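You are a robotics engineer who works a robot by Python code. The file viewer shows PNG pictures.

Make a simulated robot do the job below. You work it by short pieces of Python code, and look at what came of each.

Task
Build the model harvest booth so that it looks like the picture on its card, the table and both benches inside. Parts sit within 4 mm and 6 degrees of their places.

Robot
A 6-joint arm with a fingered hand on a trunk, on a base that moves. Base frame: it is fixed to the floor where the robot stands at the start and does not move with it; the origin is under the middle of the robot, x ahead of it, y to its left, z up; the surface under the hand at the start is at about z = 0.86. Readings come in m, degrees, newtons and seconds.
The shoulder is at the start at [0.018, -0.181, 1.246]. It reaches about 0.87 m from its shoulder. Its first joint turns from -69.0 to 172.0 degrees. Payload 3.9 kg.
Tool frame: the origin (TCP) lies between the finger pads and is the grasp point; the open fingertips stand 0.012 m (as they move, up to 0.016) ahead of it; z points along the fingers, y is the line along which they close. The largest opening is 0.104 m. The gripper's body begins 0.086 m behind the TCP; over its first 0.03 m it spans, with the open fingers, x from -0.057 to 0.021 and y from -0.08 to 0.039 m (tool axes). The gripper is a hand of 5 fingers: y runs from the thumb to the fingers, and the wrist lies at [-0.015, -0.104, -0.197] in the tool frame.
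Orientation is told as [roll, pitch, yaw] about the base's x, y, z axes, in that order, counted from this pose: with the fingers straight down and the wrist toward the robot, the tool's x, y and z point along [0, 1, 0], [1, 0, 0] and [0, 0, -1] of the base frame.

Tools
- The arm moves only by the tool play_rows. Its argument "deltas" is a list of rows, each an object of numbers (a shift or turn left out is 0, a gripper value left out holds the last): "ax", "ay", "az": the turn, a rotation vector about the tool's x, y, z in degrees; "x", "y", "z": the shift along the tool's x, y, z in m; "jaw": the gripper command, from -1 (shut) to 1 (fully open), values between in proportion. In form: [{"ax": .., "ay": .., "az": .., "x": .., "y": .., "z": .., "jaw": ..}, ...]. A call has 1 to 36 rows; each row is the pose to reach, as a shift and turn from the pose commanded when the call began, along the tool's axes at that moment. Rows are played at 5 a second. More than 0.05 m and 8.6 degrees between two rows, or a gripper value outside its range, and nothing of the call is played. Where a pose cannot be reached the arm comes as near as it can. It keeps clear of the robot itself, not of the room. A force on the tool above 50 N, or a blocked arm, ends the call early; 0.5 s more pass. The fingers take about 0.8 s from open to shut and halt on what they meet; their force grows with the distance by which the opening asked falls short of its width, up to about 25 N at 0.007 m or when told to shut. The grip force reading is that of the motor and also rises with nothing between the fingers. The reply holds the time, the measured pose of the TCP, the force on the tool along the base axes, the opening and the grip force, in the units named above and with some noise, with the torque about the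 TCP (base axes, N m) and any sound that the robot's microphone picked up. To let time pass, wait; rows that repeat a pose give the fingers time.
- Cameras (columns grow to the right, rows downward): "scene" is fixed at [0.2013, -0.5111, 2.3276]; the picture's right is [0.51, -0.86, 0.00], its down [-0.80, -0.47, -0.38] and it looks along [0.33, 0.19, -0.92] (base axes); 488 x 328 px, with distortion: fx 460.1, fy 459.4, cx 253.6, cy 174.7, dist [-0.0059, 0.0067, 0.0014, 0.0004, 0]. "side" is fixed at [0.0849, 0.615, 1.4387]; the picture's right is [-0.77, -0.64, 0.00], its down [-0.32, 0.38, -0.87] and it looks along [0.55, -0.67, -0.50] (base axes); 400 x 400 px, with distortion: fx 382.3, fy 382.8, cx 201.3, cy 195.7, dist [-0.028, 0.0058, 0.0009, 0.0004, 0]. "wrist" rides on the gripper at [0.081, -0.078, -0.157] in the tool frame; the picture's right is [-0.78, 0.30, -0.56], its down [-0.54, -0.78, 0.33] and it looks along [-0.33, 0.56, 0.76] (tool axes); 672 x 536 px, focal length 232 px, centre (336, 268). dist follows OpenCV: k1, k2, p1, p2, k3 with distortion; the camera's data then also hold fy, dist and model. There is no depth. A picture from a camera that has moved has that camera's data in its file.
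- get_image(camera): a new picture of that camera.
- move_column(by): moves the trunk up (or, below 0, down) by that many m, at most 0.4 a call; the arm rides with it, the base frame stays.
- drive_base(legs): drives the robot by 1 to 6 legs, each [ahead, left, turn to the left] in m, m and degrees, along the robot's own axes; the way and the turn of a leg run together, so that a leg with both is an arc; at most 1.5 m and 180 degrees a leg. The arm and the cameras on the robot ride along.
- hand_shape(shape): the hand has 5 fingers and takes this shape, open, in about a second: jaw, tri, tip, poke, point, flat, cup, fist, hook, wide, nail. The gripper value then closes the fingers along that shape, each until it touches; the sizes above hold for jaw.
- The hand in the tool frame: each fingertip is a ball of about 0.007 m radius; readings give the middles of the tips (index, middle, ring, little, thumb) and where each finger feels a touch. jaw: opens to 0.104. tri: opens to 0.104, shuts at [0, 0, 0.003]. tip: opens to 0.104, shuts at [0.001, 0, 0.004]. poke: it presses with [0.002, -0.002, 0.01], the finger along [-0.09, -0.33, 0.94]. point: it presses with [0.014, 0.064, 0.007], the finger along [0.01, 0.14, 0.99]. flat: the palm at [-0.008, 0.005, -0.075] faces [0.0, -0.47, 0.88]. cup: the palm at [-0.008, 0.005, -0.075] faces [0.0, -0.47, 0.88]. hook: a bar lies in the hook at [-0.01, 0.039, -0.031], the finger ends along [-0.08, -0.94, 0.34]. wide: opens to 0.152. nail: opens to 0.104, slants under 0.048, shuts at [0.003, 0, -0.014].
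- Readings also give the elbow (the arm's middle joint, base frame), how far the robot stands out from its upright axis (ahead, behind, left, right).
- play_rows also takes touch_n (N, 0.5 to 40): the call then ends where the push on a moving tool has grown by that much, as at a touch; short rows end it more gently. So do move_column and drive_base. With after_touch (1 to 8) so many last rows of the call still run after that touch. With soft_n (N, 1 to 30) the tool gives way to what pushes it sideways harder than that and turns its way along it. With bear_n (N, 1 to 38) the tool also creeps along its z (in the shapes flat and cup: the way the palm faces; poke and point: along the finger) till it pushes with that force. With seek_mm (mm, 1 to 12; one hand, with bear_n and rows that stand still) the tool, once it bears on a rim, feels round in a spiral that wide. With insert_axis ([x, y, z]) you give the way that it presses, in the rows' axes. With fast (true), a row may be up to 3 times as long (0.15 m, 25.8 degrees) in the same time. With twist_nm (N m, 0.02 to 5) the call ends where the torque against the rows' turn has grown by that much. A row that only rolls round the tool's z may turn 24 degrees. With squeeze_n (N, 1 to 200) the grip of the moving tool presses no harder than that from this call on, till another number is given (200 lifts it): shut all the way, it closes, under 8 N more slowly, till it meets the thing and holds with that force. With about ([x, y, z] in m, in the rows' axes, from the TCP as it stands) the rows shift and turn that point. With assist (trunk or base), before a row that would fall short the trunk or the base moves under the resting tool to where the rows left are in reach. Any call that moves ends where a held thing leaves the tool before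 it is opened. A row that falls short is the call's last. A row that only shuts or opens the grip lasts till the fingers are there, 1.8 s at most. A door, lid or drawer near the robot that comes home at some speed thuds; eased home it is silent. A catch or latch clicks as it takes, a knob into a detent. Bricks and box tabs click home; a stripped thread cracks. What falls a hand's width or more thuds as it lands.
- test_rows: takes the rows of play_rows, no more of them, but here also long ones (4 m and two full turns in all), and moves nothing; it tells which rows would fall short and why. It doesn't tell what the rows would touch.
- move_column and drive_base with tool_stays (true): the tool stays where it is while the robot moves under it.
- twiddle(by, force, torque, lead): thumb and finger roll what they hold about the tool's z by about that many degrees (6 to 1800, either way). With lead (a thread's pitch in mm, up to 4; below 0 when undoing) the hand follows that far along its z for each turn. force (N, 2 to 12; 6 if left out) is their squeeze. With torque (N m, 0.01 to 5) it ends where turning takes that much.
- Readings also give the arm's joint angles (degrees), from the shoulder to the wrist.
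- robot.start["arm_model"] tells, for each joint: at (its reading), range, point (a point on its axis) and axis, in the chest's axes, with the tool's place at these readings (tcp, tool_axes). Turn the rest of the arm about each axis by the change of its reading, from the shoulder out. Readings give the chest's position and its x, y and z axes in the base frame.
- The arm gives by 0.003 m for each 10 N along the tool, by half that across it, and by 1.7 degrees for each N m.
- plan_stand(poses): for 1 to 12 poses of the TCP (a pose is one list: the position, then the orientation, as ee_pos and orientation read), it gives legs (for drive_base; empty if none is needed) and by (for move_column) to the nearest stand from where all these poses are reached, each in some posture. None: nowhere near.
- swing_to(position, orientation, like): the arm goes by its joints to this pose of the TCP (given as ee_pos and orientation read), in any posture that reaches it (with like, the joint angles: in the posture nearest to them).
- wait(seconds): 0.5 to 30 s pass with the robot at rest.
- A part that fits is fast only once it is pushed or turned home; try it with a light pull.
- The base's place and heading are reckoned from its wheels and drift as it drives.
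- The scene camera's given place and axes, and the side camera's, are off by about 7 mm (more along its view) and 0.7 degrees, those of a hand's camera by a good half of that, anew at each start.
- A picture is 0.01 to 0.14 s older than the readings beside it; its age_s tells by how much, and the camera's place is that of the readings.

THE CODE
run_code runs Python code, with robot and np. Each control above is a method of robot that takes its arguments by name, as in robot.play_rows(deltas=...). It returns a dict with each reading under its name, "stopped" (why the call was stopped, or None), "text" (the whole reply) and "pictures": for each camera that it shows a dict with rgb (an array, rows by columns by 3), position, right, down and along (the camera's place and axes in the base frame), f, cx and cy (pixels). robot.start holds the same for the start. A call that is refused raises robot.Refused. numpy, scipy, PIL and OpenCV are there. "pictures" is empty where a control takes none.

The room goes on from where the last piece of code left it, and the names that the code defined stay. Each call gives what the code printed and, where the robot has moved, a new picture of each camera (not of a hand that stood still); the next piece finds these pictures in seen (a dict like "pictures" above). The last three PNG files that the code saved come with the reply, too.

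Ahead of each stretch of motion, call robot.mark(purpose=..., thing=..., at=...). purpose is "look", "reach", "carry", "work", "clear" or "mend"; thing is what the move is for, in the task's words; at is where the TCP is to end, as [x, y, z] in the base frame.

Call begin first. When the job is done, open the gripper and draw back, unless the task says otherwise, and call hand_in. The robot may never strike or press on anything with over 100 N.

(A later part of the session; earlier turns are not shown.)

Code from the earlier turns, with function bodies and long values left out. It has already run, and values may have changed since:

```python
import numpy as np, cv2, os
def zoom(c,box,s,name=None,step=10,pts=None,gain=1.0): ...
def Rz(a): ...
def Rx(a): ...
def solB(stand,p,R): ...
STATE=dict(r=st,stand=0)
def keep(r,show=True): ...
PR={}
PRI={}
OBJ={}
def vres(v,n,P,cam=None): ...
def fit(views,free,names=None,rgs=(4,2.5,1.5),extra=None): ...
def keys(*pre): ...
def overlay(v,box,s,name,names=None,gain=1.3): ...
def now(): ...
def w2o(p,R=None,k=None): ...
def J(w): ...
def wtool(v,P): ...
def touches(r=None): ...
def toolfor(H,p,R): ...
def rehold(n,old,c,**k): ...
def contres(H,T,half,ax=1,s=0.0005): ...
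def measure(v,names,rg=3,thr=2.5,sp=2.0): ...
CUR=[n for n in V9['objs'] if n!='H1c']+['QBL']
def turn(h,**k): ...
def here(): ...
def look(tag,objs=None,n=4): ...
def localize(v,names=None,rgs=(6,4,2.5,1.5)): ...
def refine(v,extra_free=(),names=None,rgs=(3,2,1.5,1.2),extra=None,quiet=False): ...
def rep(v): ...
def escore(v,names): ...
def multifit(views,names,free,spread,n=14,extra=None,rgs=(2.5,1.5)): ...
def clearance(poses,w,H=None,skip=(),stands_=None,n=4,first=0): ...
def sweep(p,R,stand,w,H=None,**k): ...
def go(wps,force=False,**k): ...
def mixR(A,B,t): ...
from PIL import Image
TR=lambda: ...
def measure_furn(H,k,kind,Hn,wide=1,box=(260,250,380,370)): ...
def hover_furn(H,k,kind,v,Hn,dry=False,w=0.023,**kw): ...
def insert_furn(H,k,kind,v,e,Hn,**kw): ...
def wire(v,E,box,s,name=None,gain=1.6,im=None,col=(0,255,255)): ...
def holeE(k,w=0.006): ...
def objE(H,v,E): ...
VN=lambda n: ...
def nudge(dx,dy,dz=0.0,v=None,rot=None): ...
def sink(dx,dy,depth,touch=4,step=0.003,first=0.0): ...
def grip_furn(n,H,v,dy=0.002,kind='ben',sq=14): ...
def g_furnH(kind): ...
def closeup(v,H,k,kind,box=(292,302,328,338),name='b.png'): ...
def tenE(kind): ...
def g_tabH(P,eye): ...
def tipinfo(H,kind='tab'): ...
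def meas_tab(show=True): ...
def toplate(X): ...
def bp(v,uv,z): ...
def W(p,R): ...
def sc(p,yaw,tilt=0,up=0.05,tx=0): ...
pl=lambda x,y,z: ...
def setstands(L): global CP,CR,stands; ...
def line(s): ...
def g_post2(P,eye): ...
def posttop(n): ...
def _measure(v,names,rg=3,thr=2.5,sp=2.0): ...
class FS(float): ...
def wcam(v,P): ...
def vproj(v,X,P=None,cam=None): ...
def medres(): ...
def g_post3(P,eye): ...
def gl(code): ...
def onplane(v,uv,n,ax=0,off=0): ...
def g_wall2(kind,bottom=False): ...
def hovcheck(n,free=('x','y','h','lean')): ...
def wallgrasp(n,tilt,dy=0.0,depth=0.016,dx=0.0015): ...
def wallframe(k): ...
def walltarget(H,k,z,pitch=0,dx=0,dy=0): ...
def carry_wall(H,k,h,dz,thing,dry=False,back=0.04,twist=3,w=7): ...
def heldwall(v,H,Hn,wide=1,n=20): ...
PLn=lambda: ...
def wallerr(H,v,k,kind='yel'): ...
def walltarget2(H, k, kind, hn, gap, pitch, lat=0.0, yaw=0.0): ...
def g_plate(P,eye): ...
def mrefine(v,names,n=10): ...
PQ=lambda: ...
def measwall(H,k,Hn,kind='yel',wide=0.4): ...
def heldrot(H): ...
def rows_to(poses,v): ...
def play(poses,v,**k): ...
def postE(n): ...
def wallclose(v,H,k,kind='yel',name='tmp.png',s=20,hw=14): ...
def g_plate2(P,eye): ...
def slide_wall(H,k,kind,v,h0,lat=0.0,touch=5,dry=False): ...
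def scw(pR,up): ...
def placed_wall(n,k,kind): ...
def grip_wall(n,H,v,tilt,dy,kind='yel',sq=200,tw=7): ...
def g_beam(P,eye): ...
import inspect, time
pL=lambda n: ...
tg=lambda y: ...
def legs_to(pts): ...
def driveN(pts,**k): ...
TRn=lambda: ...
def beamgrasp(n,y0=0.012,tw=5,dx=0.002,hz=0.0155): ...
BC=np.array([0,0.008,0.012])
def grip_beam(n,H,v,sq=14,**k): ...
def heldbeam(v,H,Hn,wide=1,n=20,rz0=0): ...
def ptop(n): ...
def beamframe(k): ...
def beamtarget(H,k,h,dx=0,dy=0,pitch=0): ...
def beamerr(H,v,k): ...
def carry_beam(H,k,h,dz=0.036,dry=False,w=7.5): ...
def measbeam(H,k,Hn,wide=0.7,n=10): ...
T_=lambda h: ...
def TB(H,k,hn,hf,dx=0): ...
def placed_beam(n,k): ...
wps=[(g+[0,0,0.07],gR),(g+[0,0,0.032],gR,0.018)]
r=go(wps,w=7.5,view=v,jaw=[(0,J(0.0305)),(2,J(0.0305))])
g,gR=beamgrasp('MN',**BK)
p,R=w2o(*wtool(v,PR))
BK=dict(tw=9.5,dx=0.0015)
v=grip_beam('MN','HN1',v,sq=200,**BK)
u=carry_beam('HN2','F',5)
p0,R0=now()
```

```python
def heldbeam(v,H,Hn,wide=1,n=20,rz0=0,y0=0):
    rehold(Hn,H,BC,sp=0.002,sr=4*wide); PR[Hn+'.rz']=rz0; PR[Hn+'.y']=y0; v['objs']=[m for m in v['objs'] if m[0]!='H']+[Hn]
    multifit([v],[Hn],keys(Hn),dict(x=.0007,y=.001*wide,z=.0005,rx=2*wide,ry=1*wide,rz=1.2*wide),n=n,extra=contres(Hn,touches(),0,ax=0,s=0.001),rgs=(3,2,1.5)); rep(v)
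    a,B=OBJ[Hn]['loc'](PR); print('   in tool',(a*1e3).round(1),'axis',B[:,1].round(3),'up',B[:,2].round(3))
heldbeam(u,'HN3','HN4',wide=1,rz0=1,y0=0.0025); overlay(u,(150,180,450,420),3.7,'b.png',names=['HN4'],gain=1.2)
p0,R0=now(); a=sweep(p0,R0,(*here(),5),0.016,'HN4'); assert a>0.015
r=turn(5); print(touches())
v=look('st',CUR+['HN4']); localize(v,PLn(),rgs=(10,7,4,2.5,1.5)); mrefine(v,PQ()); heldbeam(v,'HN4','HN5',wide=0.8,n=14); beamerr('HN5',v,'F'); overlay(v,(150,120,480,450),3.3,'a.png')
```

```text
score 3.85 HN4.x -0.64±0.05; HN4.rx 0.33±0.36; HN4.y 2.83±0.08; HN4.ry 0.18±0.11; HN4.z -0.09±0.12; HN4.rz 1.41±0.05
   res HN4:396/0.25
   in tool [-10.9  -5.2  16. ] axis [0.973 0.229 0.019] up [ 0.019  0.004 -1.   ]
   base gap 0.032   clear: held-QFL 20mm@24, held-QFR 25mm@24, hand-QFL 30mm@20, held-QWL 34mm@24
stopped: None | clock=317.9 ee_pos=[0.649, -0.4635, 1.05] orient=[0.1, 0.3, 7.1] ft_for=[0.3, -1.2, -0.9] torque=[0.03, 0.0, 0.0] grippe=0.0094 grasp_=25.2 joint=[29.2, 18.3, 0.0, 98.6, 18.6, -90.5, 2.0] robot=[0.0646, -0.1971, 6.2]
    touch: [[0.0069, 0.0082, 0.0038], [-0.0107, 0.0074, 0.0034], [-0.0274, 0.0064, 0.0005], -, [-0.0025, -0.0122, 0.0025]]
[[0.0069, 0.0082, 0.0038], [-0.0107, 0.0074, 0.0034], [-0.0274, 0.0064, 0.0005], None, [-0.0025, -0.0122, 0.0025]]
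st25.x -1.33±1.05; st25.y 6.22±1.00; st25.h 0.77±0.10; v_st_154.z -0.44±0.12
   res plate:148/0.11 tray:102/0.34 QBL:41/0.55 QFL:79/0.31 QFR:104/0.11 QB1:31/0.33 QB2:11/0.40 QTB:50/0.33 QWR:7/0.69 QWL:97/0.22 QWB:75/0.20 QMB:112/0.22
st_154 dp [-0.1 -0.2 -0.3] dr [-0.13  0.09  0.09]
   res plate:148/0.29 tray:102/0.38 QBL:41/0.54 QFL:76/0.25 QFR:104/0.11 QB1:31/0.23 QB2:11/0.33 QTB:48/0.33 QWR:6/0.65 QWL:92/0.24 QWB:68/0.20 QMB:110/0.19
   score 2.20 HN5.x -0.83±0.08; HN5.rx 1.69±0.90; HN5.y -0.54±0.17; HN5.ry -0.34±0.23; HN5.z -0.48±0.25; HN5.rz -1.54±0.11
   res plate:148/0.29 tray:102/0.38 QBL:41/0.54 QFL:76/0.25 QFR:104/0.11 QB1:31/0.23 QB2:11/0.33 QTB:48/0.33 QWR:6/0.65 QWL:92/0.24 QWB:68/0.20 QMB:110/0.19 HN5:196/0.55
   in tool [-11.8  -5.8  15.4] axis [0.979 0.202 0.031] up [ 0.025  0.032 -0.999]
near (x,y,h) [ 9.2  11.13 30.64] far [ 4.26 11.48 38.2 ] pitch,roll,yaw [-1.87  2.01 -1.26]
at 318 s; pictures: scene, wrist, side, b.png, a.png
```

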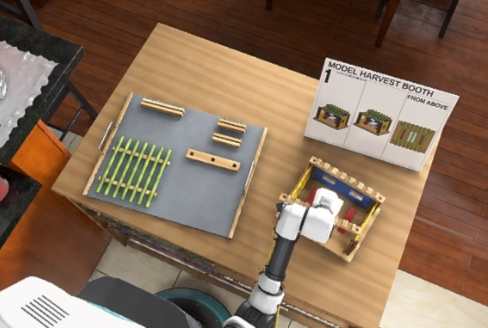

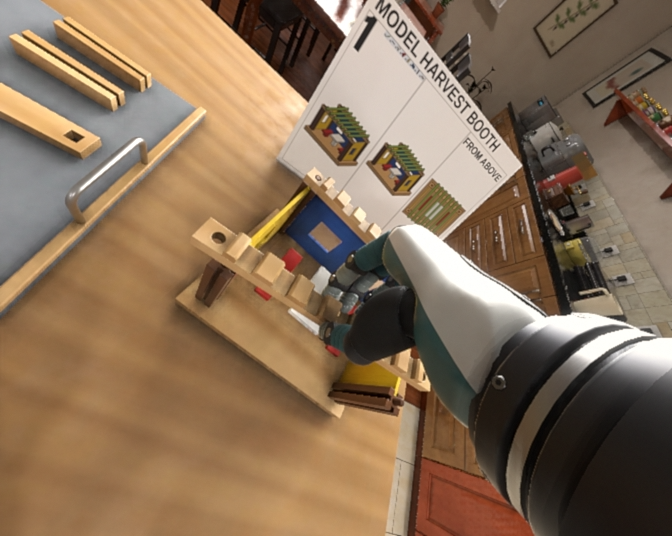

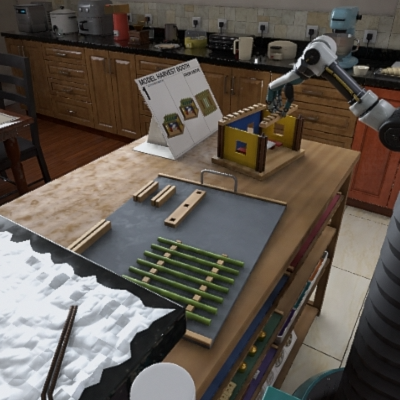

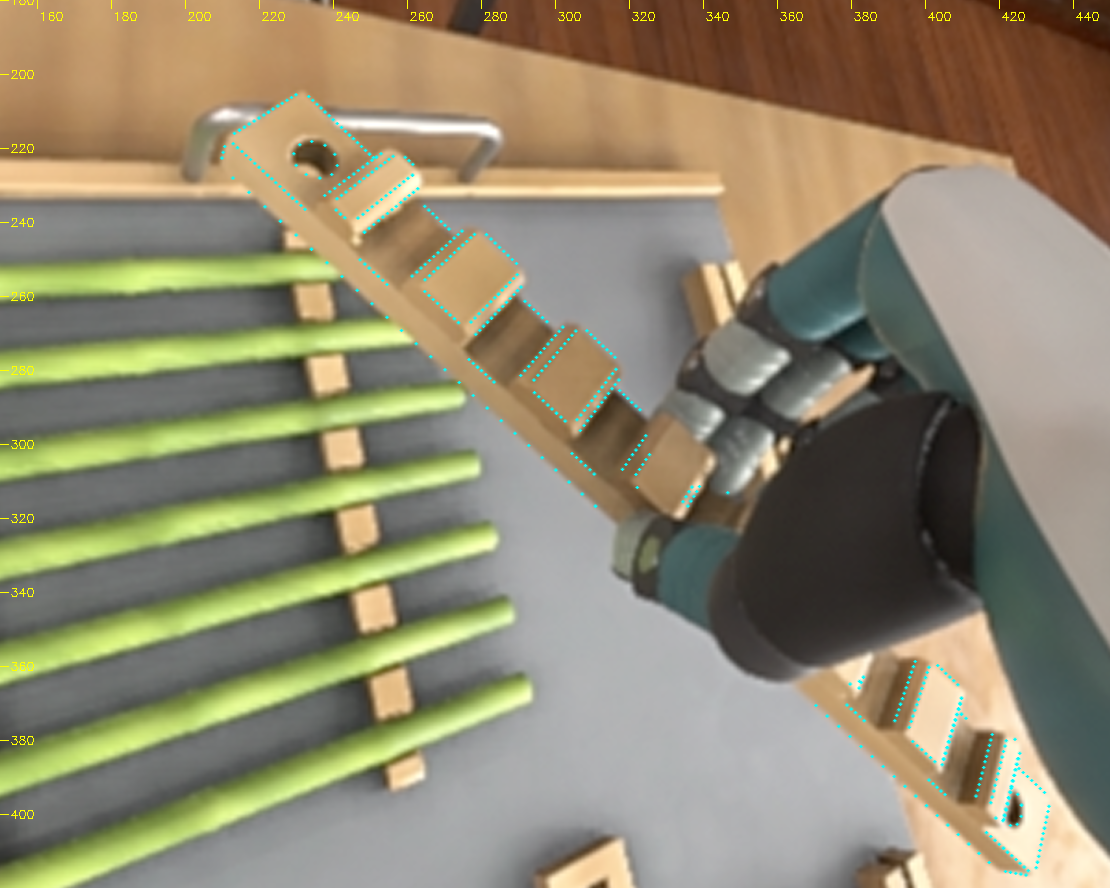

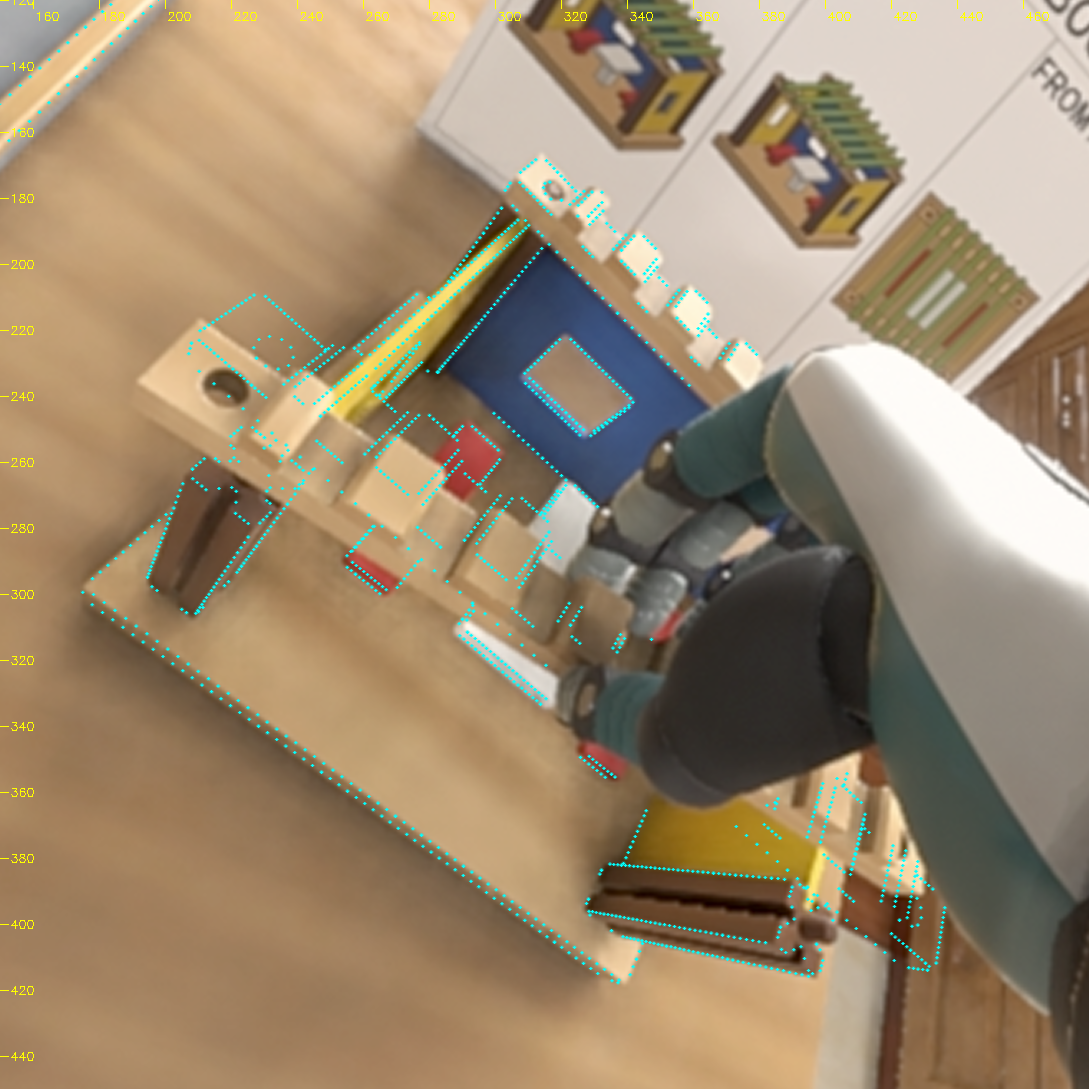

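```python
def twist_from_touch():
    T=[t for t in touches()[:3] if t is not None]
    if len(T)<2: return None
    T=np.array(T); return np.degrees(np.arctan(np.polyfit(T[:,0],T[:,1],1)[0]))
def twist_of(H): B=OBJ[H]['loc'](PR)[1]; return np.degrees(np.arctan2(B[1,1],B[0,1]))
print(twist_from_touch(),twist_of('HN4'))
heldbeam(v,'HN4','HN5',wide=1.2,n=24,rz0=twist_from_touch()-twist_of('HN4')); mrefine(v,PQ()); beamerr('HN5',v,'F'); overlay(v,(150,120,480,450),3.3,'a.png'); print(np.array(STATE['r']['fingertips']))
```

```text
3.000418633341639 13.22134738959459
   score 3.89 HN5.x -0.72±0.04; HN5.rx -0.78±0.32; HN5.y -0.92±0.08; HN5.ry 2.58±0.09; HN5.z 0.29±0.14; HN5.rz -10.55±0.05
   res plate:148/0.29 tray:102/0.38 QBL:41/0.54 QFL:76/0.25 QFR:104/0.11 QB1:31/0.23 QB2:11/0.33 QTB:48/0.33 QWR:6/0.65 QWL:92/0.24 QWB:68/0.20 QMB:110/0.19 HN5:342/0.24
   in tool [-11.3  -4.5  16.7] axis [ 0.999  0.047 -0.027] up [-0.027 -0.009 -1.   ]
st_154 dp [-0.1 -0.1 -0.4] dr [-0.13  0.06  0.06]
   res plate:148/0.25 tray:102/0.34 HN5:342/0.24 QBL:41/0.53 QFL:68/0.20 QFR:108/0.14 QB1:48/0.25 QB2:11/0.31 QTB:49/0.38 QWR:16/0.32 QWL:131/0.19 QWB:69/0.19 QMB:110/0.21
near (x,y,h) [-7.42 11.   36.03] far [23.32 13.33 29.89] pitch,roll,yaw [1.52 0.07 7.68]
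[[ 0.0072  0.0104  0.0031]
 [-0.0113  0.011   0.0042]
 [-0.0276  0.0096  0.0021]
 [-0.0415  0.0089 -0.0122]
 [-0.0032 -0.0179  0.0027]]
at 318 s; pictures: a.png
```

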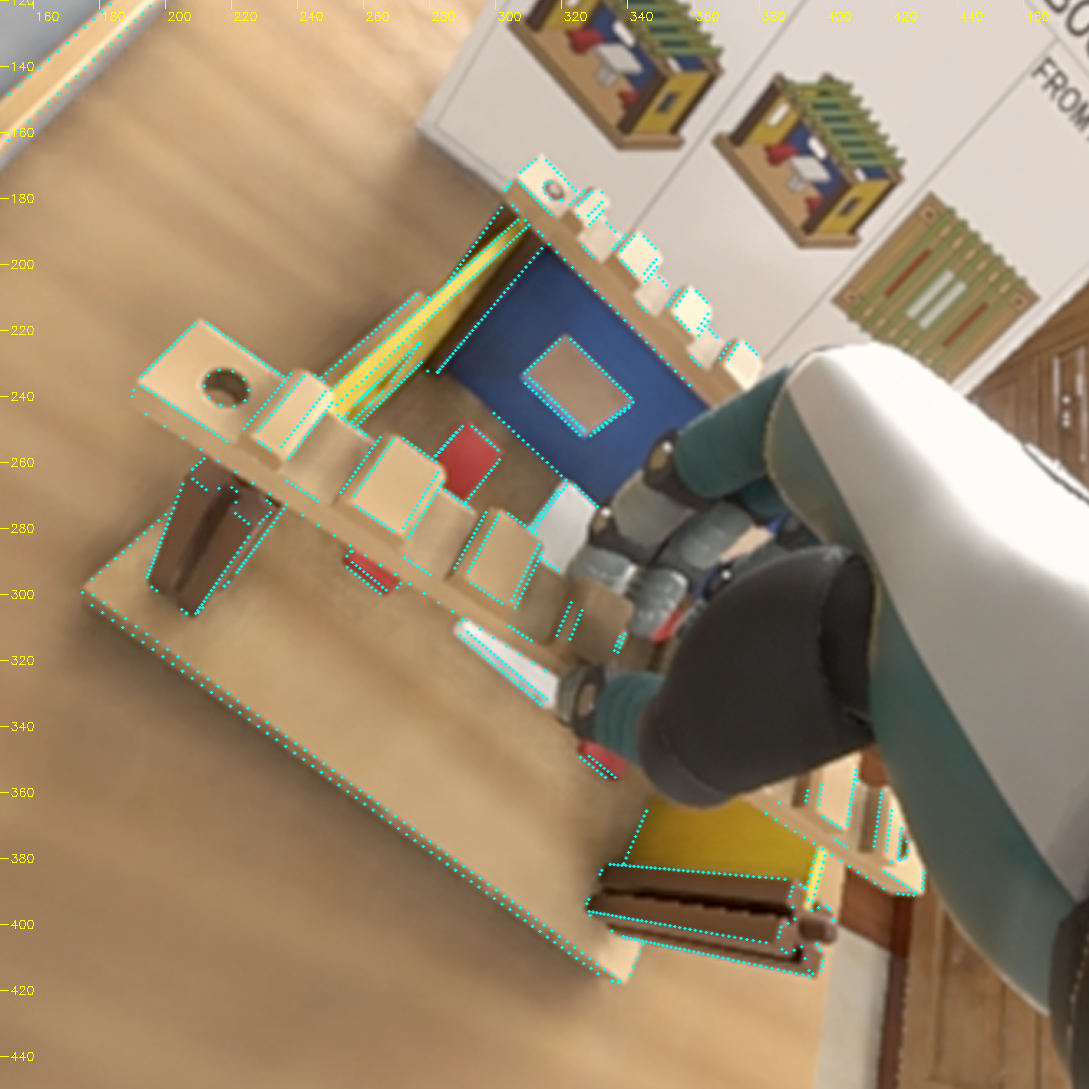

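```python
def measbeam(H,k,Hn,wide=0.8,n=12):
    v=look('ov',CUR+[H])
    for a in 'xyz': PRI[v['nz']+'.r'+a]=(0,0.3); PRI[v['nz']+'.'+a]=(PRI[v['nz']+'.'+a][0],0.002)
    tw=twist_from_touch(); d=0 if tw is None else tw-twist_of(H); print('touch twist change %.1f'%d)
    heldbeam(v,H,Hn,wide=wide,n=n,rz0=d if abs(d)>2 else 0); mrefine(v,PQ(),n=6); refine(v,names=PQ()+['plate'],quiet=True,rgs=(1.2,1.0))
    o,rot=beamerr(Hn,v,k); print(touches(),STATE['r']['grasp_force'],STATE['r']['gripper_width'])
    p,R=OBJ[Hn]['pose'](PR,v); ims=[]
    for e_ in (1,-1):
        cc=vproj(v,(p+R@[0,e_*PR['beam.hs']/2,0])[None])[0].round().astype(int); bx=(cc[0]-28,cc[1]-28,cc[0]+28,cc[1]+28)
        overlay(v,bx,10,'tmp.png',gain=1.4); ims.append(np.vstack([np.array(Image.open('tmp.png')),zoom(v,bx,10,step=10,gain=1.4)]))
    Image.fromarray(np.hstack(ims)).save('tmp.png'); return v,o,rot
H='HN5'
wps=[(*beamtarget(H,'F',0.024),0.009),(*beamtarget(H,'F',0.018),0.005)]
r=go(wps,w=3.0,sm=1.5,view=v,touch_n=3)
v,o,rot=measbeam(H,'F','HN6')
```

```text
rows 6 err 0.0001 sv 0.091 margin 25 maxdq 2 elbowz 1.079 W1z 1.226 qend [ 27.  17.  98.  12. -88.   7.]
  t 319.8 stop:  F [-0.2, 0.2, -1.1] w 0.01 gf 25.3 miss [ 0.6 -0.1  1.3] [0.06 0.21 0.24] []
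touch twist change 4.5
   score 3.77 HN6.x 1.27±0.05; HN6.rx 0.57±0.33; HN6.y 0.44±0.08; HN6.ry -0.70±0.08; HN6.z -0.46±0.13; HN6.rz 5.24±0.05
   res HN6:359/0.26
   in tool [-10.1  -4.9  16.1] axis [ 0.99   0.138 -0.014] up [-0.014 -0.001 -1.   ]
ov_155 dp [-0.6  0.3 -1.6] dr [-0.2   0.07  0.05]
   res HN6:359/0.26 QBL:50/0.55 QFL:85/0.30 QFR:67/0.12 QB1:56/0.39 QTB:34/0.25 QWL:121/0.19 QWB:78/0.19 QMB:167/0.24
ov_155 dp [-0.5  0.6 -1.9] dr [-0.31  0.01 -0.04]
near (x,y,h) [ 9.67  0.97 15.87] far [-10.56   2.08  20.08] pitch,roll,yaw [-1.04  0.59 -5.05]
[[0.0074, 0.0092, 0.0041], [-0.0103, 0.0061, 0.0043], [-0.027, 0.0049, 0.0006], None, [-0.0006, -0.012, 0.003]] 25.3 0.01
at 320 s; pictures: scene, wrist, side, tmp.png
```

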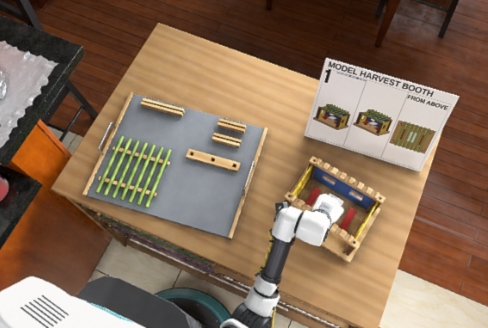

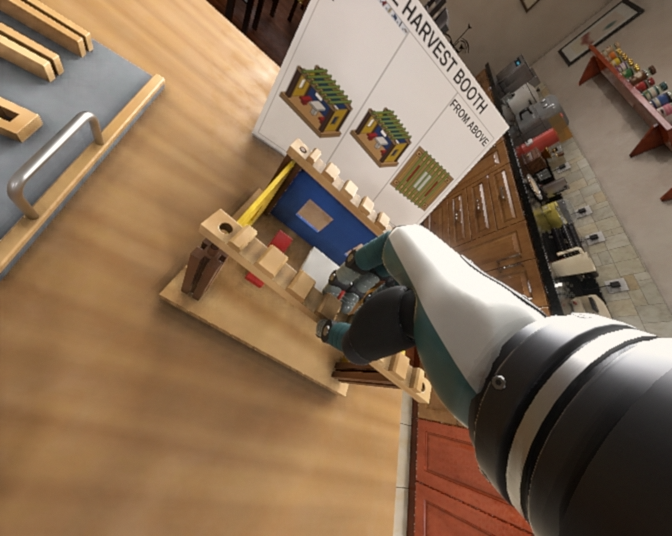

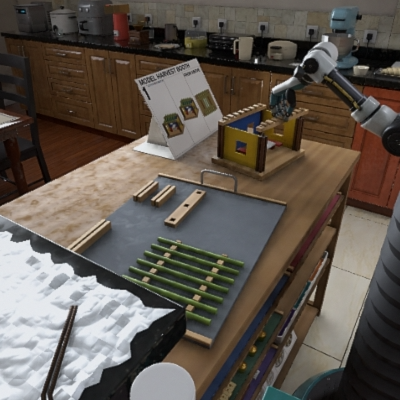

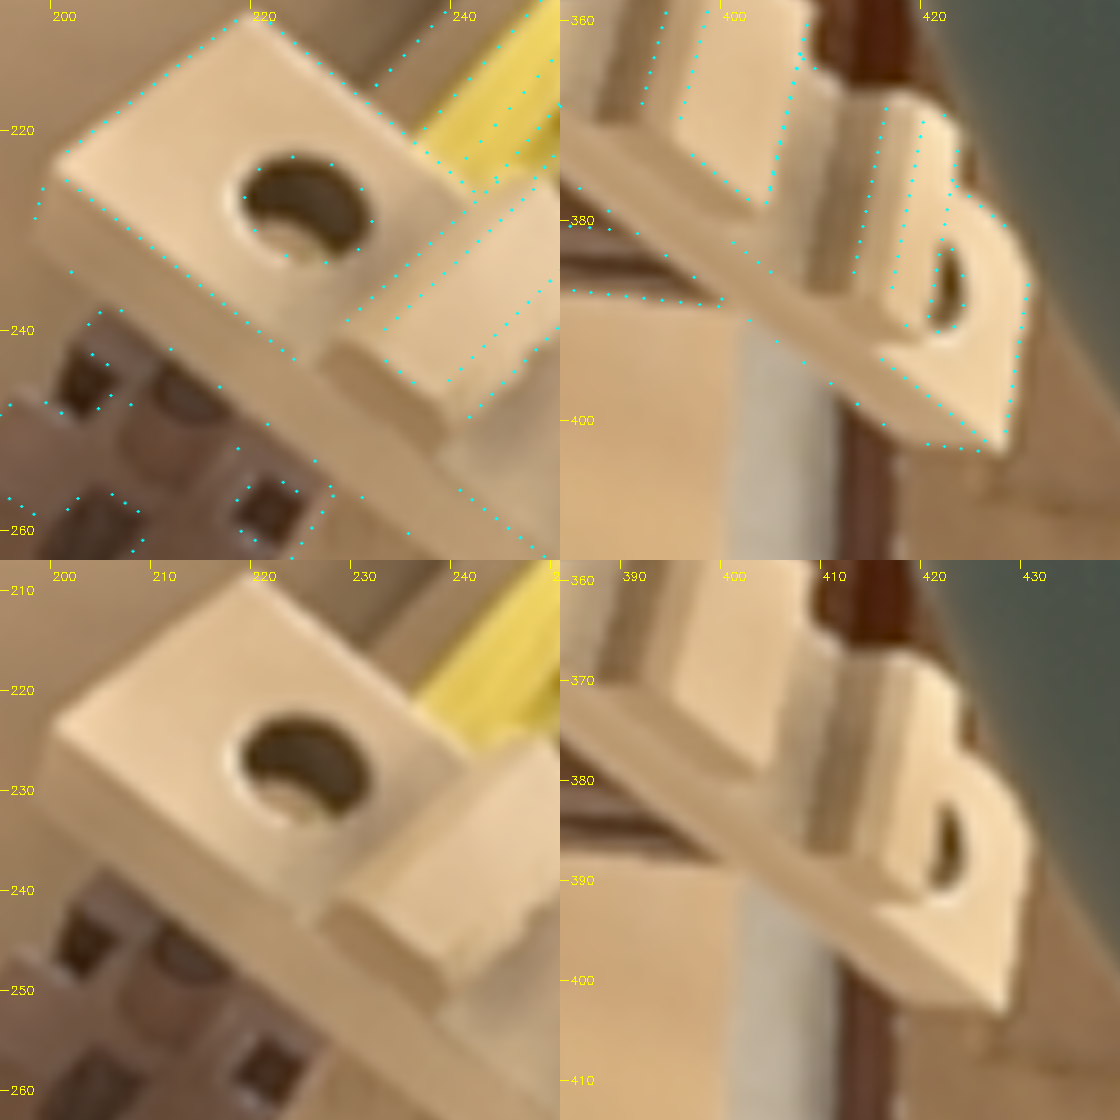

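```python
H='HN6'
wps=[(*TB(H,'F',15,18.5),0.005)]
r=go(wps,w=1.6,sm=1.2,view=v,touch_n=3)
v,o,rot=measbeam(H,'F','HN7')
```

```text
rows 5 err 0.0001 sv 0.091 margin 27 maxdq 1 elbowz 1.079 W1z 1.226 qend [ 26.  19.  99.  17. -87.   3.]
  t 321.1 stop:  F [0.5, 1.4, -1.5] w 0.0101 gf 25.3 miss [ 1.1 -1.1  2.2] [ 0.44 -0.16 -0.51] []
touch twist change 0.4
   score 2.73 HN7.x -0.41±0.06; HN7.rx -0.58±0.75; HN7.y 0.39±0.13; HN7.ry -1.44±0.15; HN7.z 0.02±0.16; HN7.rz 0.63±0.08
   res HN7:276/0.44
   in tool [-10.8  -4.4  16. ] axis [0.989 0.149 0.009] up [ 0.011 -0.012 -1.   ]
ov_156 dp [-0.5  0.9 -0.4] dr [-0.25  0.06 -0.04]
   res HN7:276/0.44 QBL:46/0.66 QFL:80/0.34 QFR:85/0.14 QB1:46/0.23 QTB:52/0.39 QWR:4/0.66 QWL:125/0.24 QWB:75/0.21 QMB:142/0.18
ov_156 dp [-0.6  1.  -0.7] dr [-0.24 -0.04 -0.1 ]
near (x,y,h) [ 3.46 -0.87 14.39] far [-1.53 -0.5  22.4 ] pitch,roll,yaw [-2.02 -0.97 -1.23]
[[0.0057, 0.0084, 0.004], [-0.0096, 0.0066, 0.0025], [-0.0271, 0.0036, 0.0003], None, [0.0, -0.012, 0.0027]] 25.3 0.0101
at 321 s; pictures: scene, wrist, side, tmp.png
```

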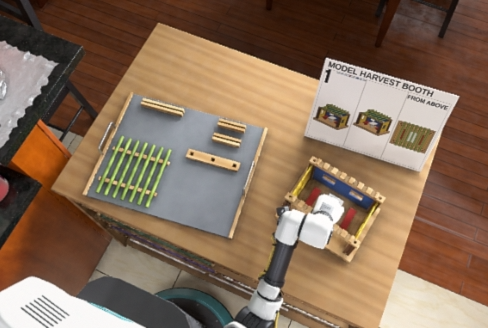

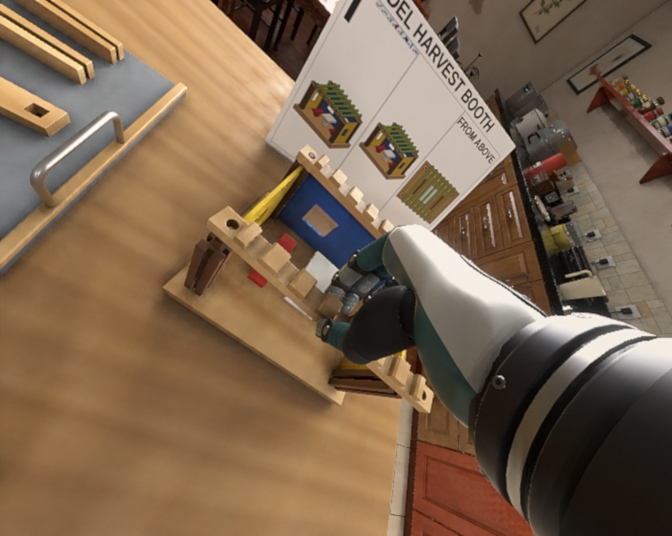

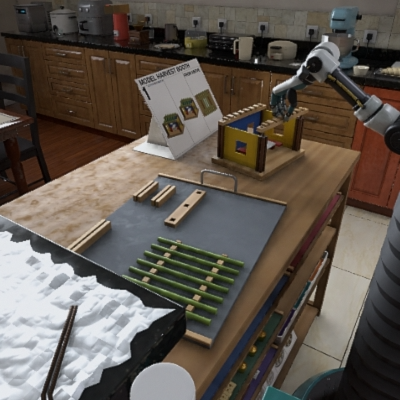

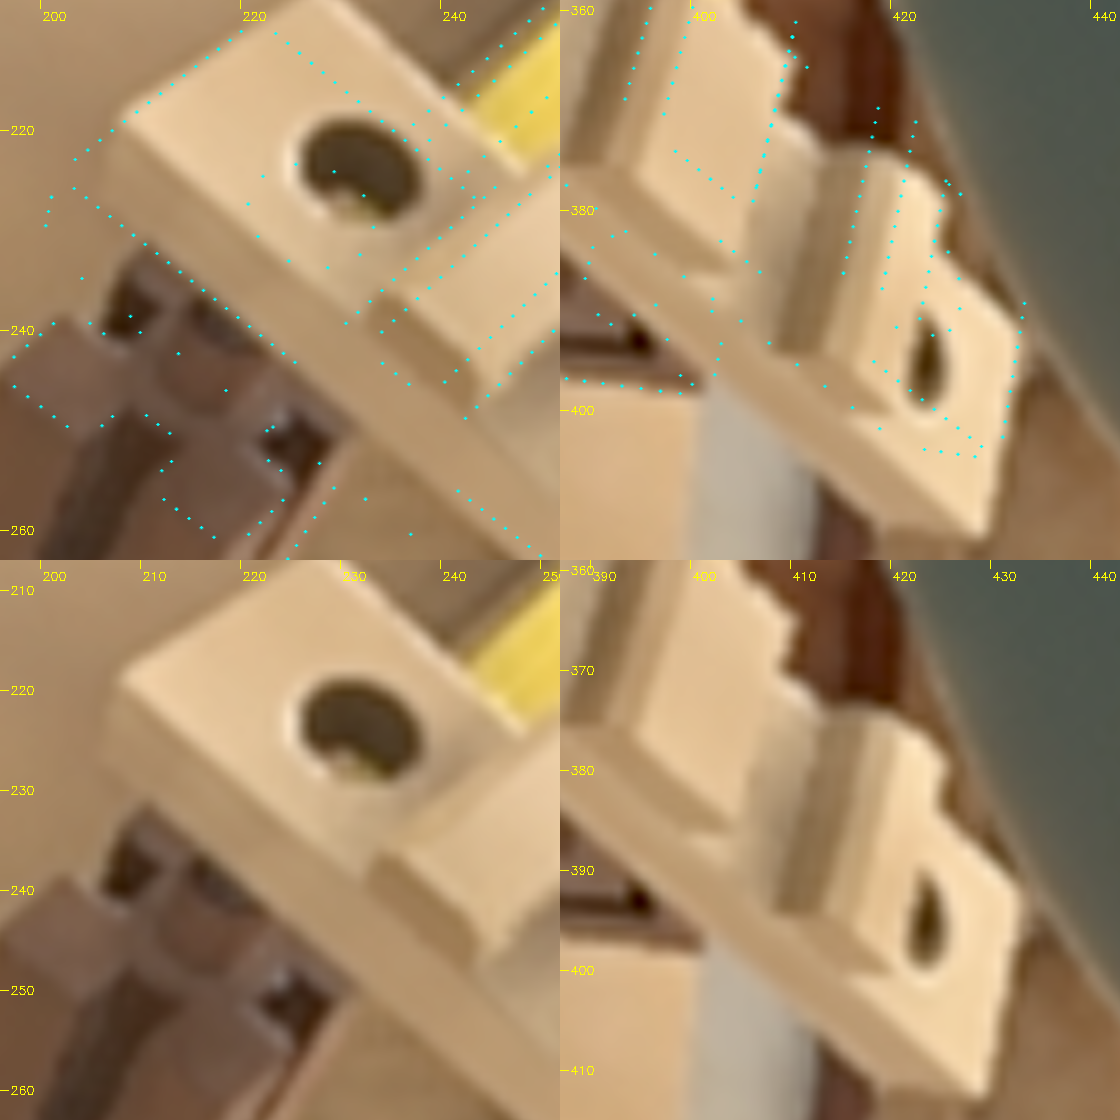

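```python
def scanheld(v,H,Hn,C,rzs=np.arange(-9,9.1,0.75),ys=(-0.002,0,0.002),rys=(-1.5,0,1.5),top=5,half=None):
    rehold(Hn,H,C,sp=0.002,sr=5); v['objs']=[m for m in v['objs'] if m[0]!='H']+[Hn]; ks=keys(Hn); L=[]
    for rz in rzs:
        for y in ys:
            for ry in rys:
                PR.update({k:0 for k in ks}); PR[Hn+'.rz']=rz; PR[Hn+'.y']=y; PR[Hn+'.ry']=ry; L.append((escore(v,[Hn]),rz,y,ry))
    L.sort(reverse=True); best=None
    for s_,rz,y,ry in L[:top]:
        PR.update({k:0 for k in ks}); PR[Hn+'.rz']=rz; PR[Hn+'.y']=y; PR[Hn+'.ry']=ry
        try: fit([v],ks,names=[Hn],rgs=(3,2,1.5,1.2))
        except Exception as e: continue
        s_=escore(v,[Hn])
        if best is None or s_>best[0]: best=(s_,{k:PR[k] for k in ks})
    PR.update(best[1]); fit([v],ks,names=[Hn],rgs=(1.2,)); a,B=OBJ[Hn]['loc'](PR)
    print('   score %.2f in tool'%best[0],(a*1e3).round(1),'twist %.2f pitch %.2f roll %.2f'%(twist_of(Hn),np.degrees(B[2,1]),np.degrees(B[1,2])),'res %.2f'%np.median(np.abs(vres(v,Hn,PR))))
t0=time.time(); scanheld(v,'HN7','HN8',BC); print(time.time()-t0); beamerr('HN8',v,'F')
for i in range(4):
    r=keep(robot.wait(seconds=0.5),False); u=look('w',CUR+['HN8'],n=2); print(r['clock'],'touch twist',round(twist_from_touch(),1),r['grasp_force'],np.array(r['fingertips'])[:,1]*1e3,np.array(r['fingertips'])[[0,4],0]*1e3); scanheld(u,'HN8','HN9',BC)
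```

```text
score 3.82 in tool [-10.6  -5.3  15.8] twist 11.68 pitch 0.44 roll -0.20 res 0.25
9.75481104850769
near (x,y,h) [ 8.83 -1.09 14.72] far [-8.69 -0.12 22.35] pitch,roll,yaw [-1.93 -0.55 -4.36]
321.6 touch twist 11.1 25.1 [ 13.   11.    7.2   8.9 -17.4] [5.3 1.6]
Traceback (most recent call last):
  File "code210", line 18, in <module>
    r=keep(robot.wait(seconds=0.5),False); u=look('w',CUR+['HN8'],n=2); print(r['clock'],'touch twist',round(twist_from_touch(),1),r['grasp_force'],np.array(r['fingertips'])[:,1]*1e3,np.array(r['fingertips'])[[0,4],0]*1e3); scanheld(u,'HN8','HN9',BC)
                                                                                                                                                                                                                                ~~~~~~~~^^^^^^^^^^^^^^^^^^
  File "code210", line 6, in scanheld
    PR.update({k:0 for k in ks}); PR[Hn+'.rz']=rz; PR[Hn+'.y']=y; PR[Hn+'.ry']=ry; L.append((escore(v,[Hn]),rz,y,ry))
                                                                                             ~~~~~~^^^^^^^^
  File "code50", line 7, in escore
    img=v['gr'] if OBJ[n]['g'] is g_pole else v['sm']
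                                              ~^^^^^^
KeyError: 'sm'
at 322 s; pictures: scene, wrist, side
```

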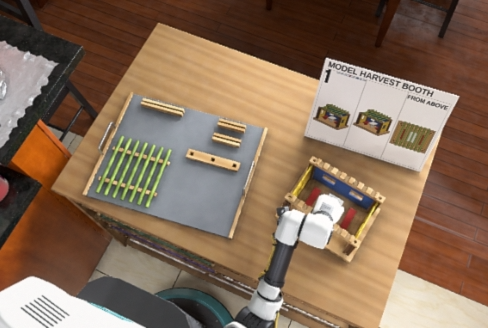

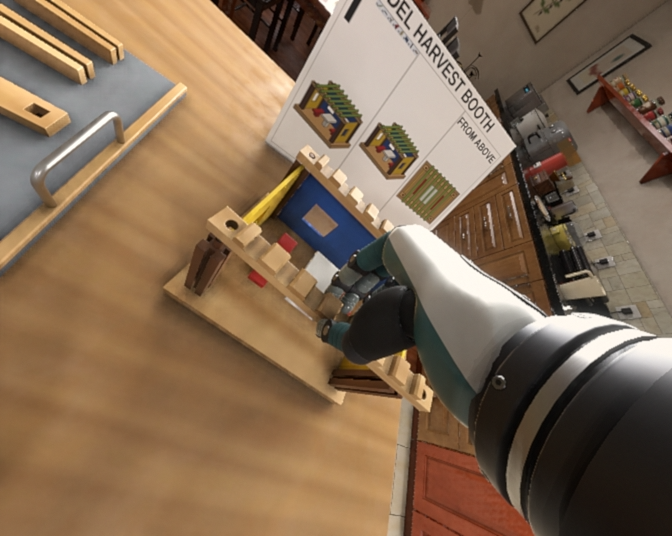

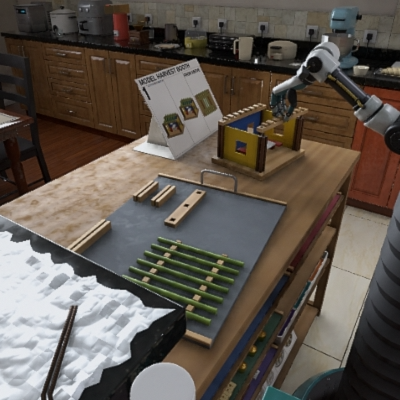

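```python
_scan0=scanheld
def scanheld(v,H,Hn,C,**k):
    if 'sm' not in v:
        if H not in v['objs']: v['objs'].append(H)
        measure(v,[H],2)
    return _scan0(v,H,Hn,C,**k)
scanheld(u,'HN8','HN9',BC,rzs=np.arange(-4.5,4.6,0.75))
r=keep(robot.wait(seconds=1.0),False); u=look('w',CUR+['HN9'],n=4); print(r['clock'],r['grasp_force'],np.array(r['fingertips'])[:,1]*1e3,np.array(r['fingertips'])[[0,4],0]*1e3); scanheld(u,'HN9','HNa',BC)
```

```text
score 3.85 in tool [-10.7  -5.2  15.9] twist 11.22 pitch 0.26 roll -0.27 res 0.24
322.6 24.6 [ 13.   11.    7.2   8.9 -17.4] [5.3 1.6]
   score 3.83 in tool [-10.7  -5.2  15.9] twist 11.18 pitch 0.23 roll -0.23 res 0.25
at 323 s; pictures: scene, wrist, side
```

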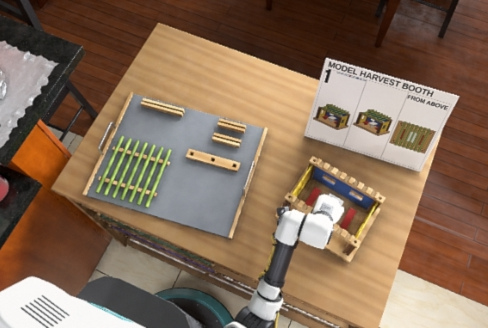

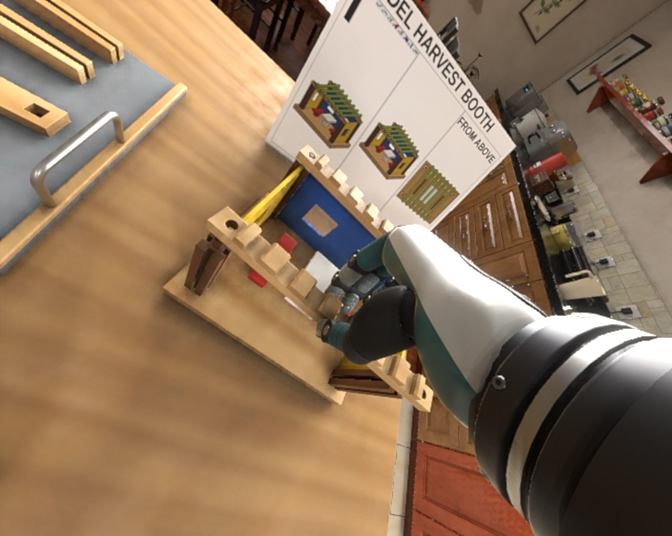

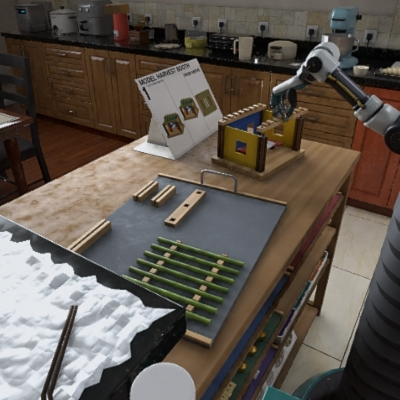

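```python
def measbeam(H,k,Hn):
    v=look('ov',CUR+[H])
    for a in 'xyz': PRI[v['nz']+'.r'+a]=(0,0.3); PRI[v['nz']+'.'+a]=(PRI[v['nz']+'.'+a][0],0.002)
    scanheld(v,H,Hn,BC); mrefine(v,PQ(),n=6); refine(v,names=PQ()+['plate'],quiet=True,rgs=(1.2,1.0))
    o,rot=beamerr(Hn,v,k); print(touches(),STATE['r']['grasp_force'],STATE['r']['gripper_width'])
    p,R=OBJ[Hn]['pose'](PR,v); ims=[]
    for e_ in (1,-1):
        cc=vproj(v,(p+R@[0,e_*PR['beam.hs']/2,0])[None])[0].round().astype(int); bx=(cc[0]-28,cc[1]-28,cc[0]+28,cc[1]+28)
        overlay(v,bx,10,'tmp.png',gain=1.4); ims.append(np.vstack([np.array(Image.open('tmp.png')),zoom(v,bx,10,step=10,gain=1.4)]))
    Image.fromarray(np.hstack(ims)).save('tmp.png'); return v,o,rot
v,o,rot=measbeam('HNa','F','HNb'); H='HNb'
p0,R0=w2o(*wtool(v,PR)); p1,R1=TB(H,'F',14,20)
r=play([((p0+p1)/2,mixR(R0,R1,0.5)),(p1,R1),TB(H,'F',12.5,19),TB(H,'F',10,17),TB(H,'F',7.5,15)],v,touch_n=3)
v,o,rot=measbeam(H,'F','HNc')
```

```text
score 3.85 in tool [-10.7  -5.2  15.9] twist 11.18 pitch 0.23 roll -0.23 res 0.24
ov_159 dp [-0.4  0.9 -0.5] dr [-0.26  0.04 -0.05]
   res HNb:360/0.24 QBL:46/0.65 QFL:87/0.35 QFR:82/0.14 QB1:48/0.28 QB2:1/0.41 QTB:49/0.39 QWR:3/0.91 QWL:120/0.21 QWB:76/0.21 QMB:145/0.22
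ov_159 dp [-0.5  1.  -0.8] dr [-0.26 -0.06 -0.11]
near (x,y,h) [ 7.9  -1.05 14.87] far [-7.71 -0.24 21.7 ] pitch,roll,yaw [-1.73 -0.54 -3.88]
[[0.0057, 0.0087, 0.004], [-0.0105, 0.0064, 0.004], [-0.0269, 0.0028, 0.0002], None, [0.001, -0.0126, 0.003]] 24.6 0.0101
  t 324.1  F [1.0, -0.6, 1.4] T [0.01, -0.01, -0.03]
   score 3.85 in tool [-10.6  -5.2  16. ] twist 9.75 pitch -1.34 roll -0.11 res 0.25
ov_160 dp [-0.6  0.2  0.4] dr [-0.11  0.09  0.03]
   res HNc:371/0.25 QBL:45/0.55 QFL:64/0.41 QFR:103/0.12 QB1:47/0.18 QTB:31/0.43 QWR:14/0.86 QWL:145/0.19 QWB:84/0.18 QMB:130/0.25
ov_160 dp [-0.8  0.4  0.1] dr [-0.2  -0.04  0.01]
near (x,y,h) [-3.23  0.7  10.62] far [ 3.48  0.98 11.66] pitch,roll,yaw [-0.28  0.42  1.67]
[[0.0064, 0.009, 0.0037], [-0.0103, 0.0061, 0.0042], [-0.0271, 0.0032, 0.0001], None, [-0.0011, -0.0118, 0.0034]] 25.1 0.0105
at 324 s; pictures: scene, wrist, side, tmp.png
```

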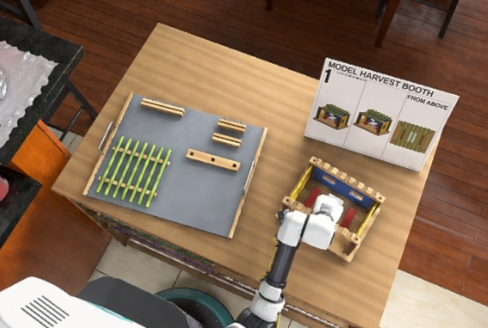

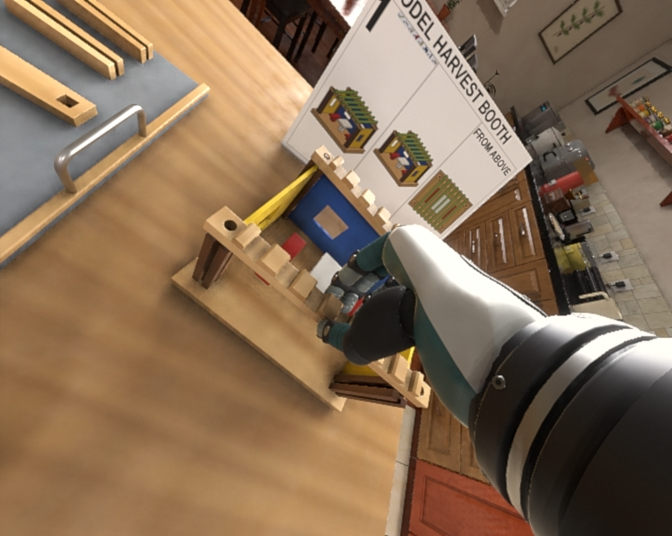

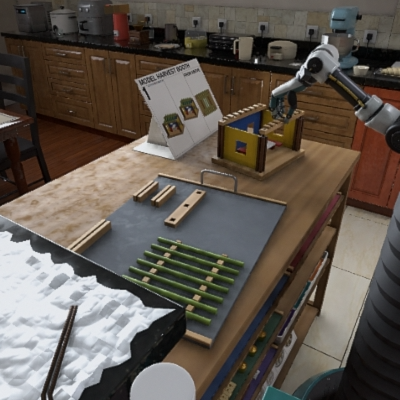

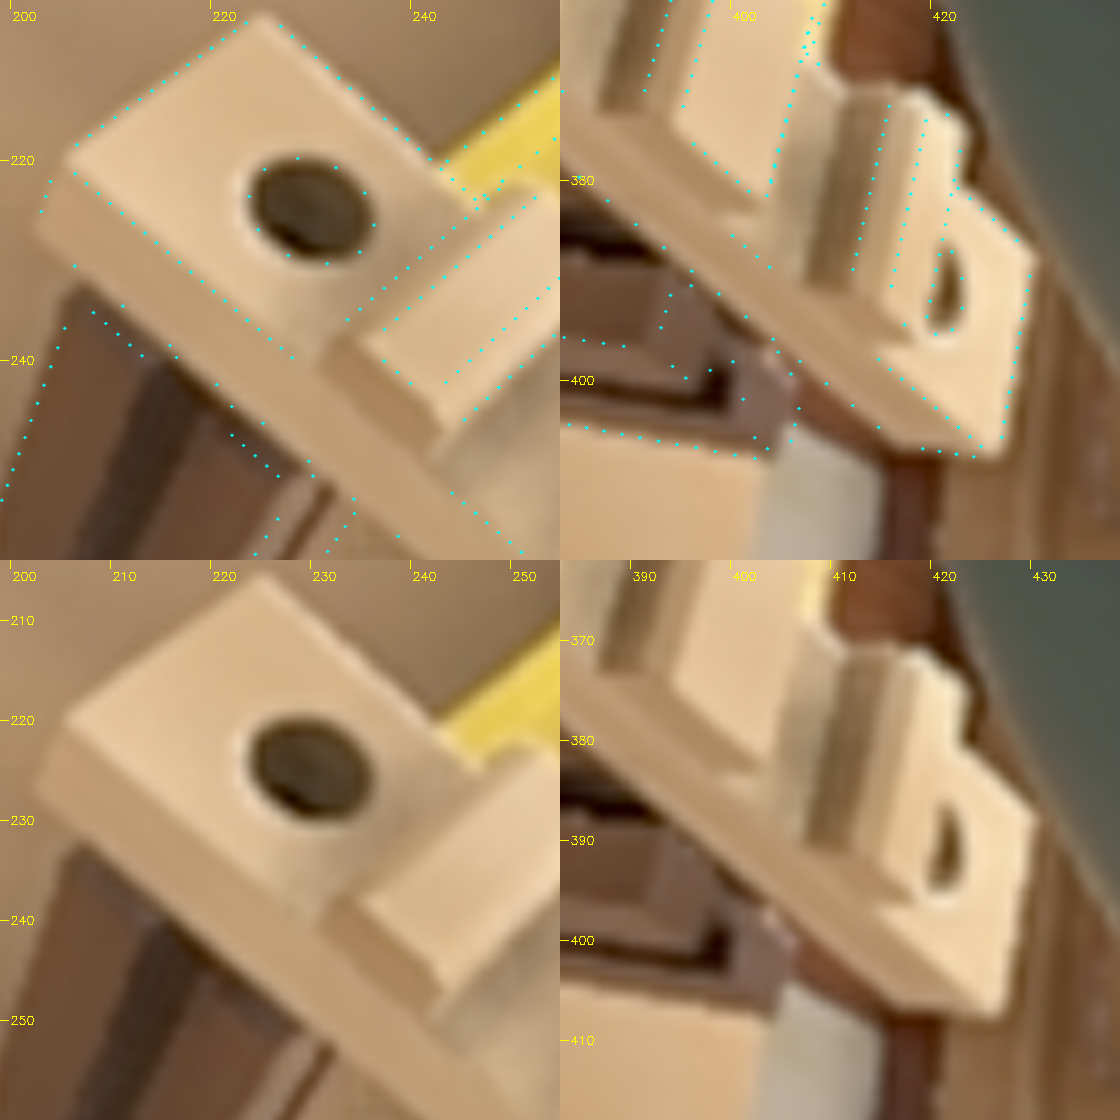

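```python
H='HNc'
def TB(H,k,hn,hf,dx=0,yaw=0,dy=0):
    q,Q=beamframe(k); return w2o(*toolfor(H,q+Q@[dx,dy,(hn+hf)/2*1e-3],Q@Rz(yaw)@Rx(np.degrees((hn-hf)/230))))
r=play([TB(H,'F',11,12,yaw=0.7),TB(H,'F',10.6,11.5,yaw=-0.1),TB(H,'F',9.7,10.4,yaw=-0.4),TB(H,'F',8,8.5,yaw=-0.1),TB(H,'F',5.5,5.7),TB(H,'F',2.5,2.5),TB(H,'F',0,0),TB(H,'F',-2,-2),TB(H,'F',-3.5,-3.5)],v,touch_n=4)
v,o,rot=measbeam(H,'F','HNd')
```

```text
t 325.7 stopped in row 5: the force on the tool  F [0.0, 0.8, -0.9] T [0.02, -0.01, -0.01]
   score 3.86 in tool [-10.7  -5.1  16.2] twist 8.69 pitch -1.52 roll 0.03 res 0.25
ov_161 dp [-2.5 -1.3 -0.5] dr [-0.21 -0.17 -0.03]
   res HNd:362/0.25 QBL:46/0.57 QFL:74/0.20 QFR:96/0.16 QB1:51/0.25 QTB:31/0.39 QWR:7/0.65 QWL:144/0.22 QWB:79/0.21 QMB:134/0.21
ov_161 dp [-2.6 -1.1 -1. ] dr [-0.33 -0.4  -0.09]
near (x,y,h) [-2.15 -0.17 10.01] far [ 1.68  0.04 10.35] pitch,roll,yaw [-0.09 -0.21  0.95]
[[0.0052, 0.0092, 0.0035], [-0.01, 0.0046, 0.0049], [-0.0271, 0.0041, 0.0014], None, [-0.0009, -0.0129, 0.0027]] 25.1 0.0106
at 326 s; pictures: scene, wrist, side, tmp.png
```

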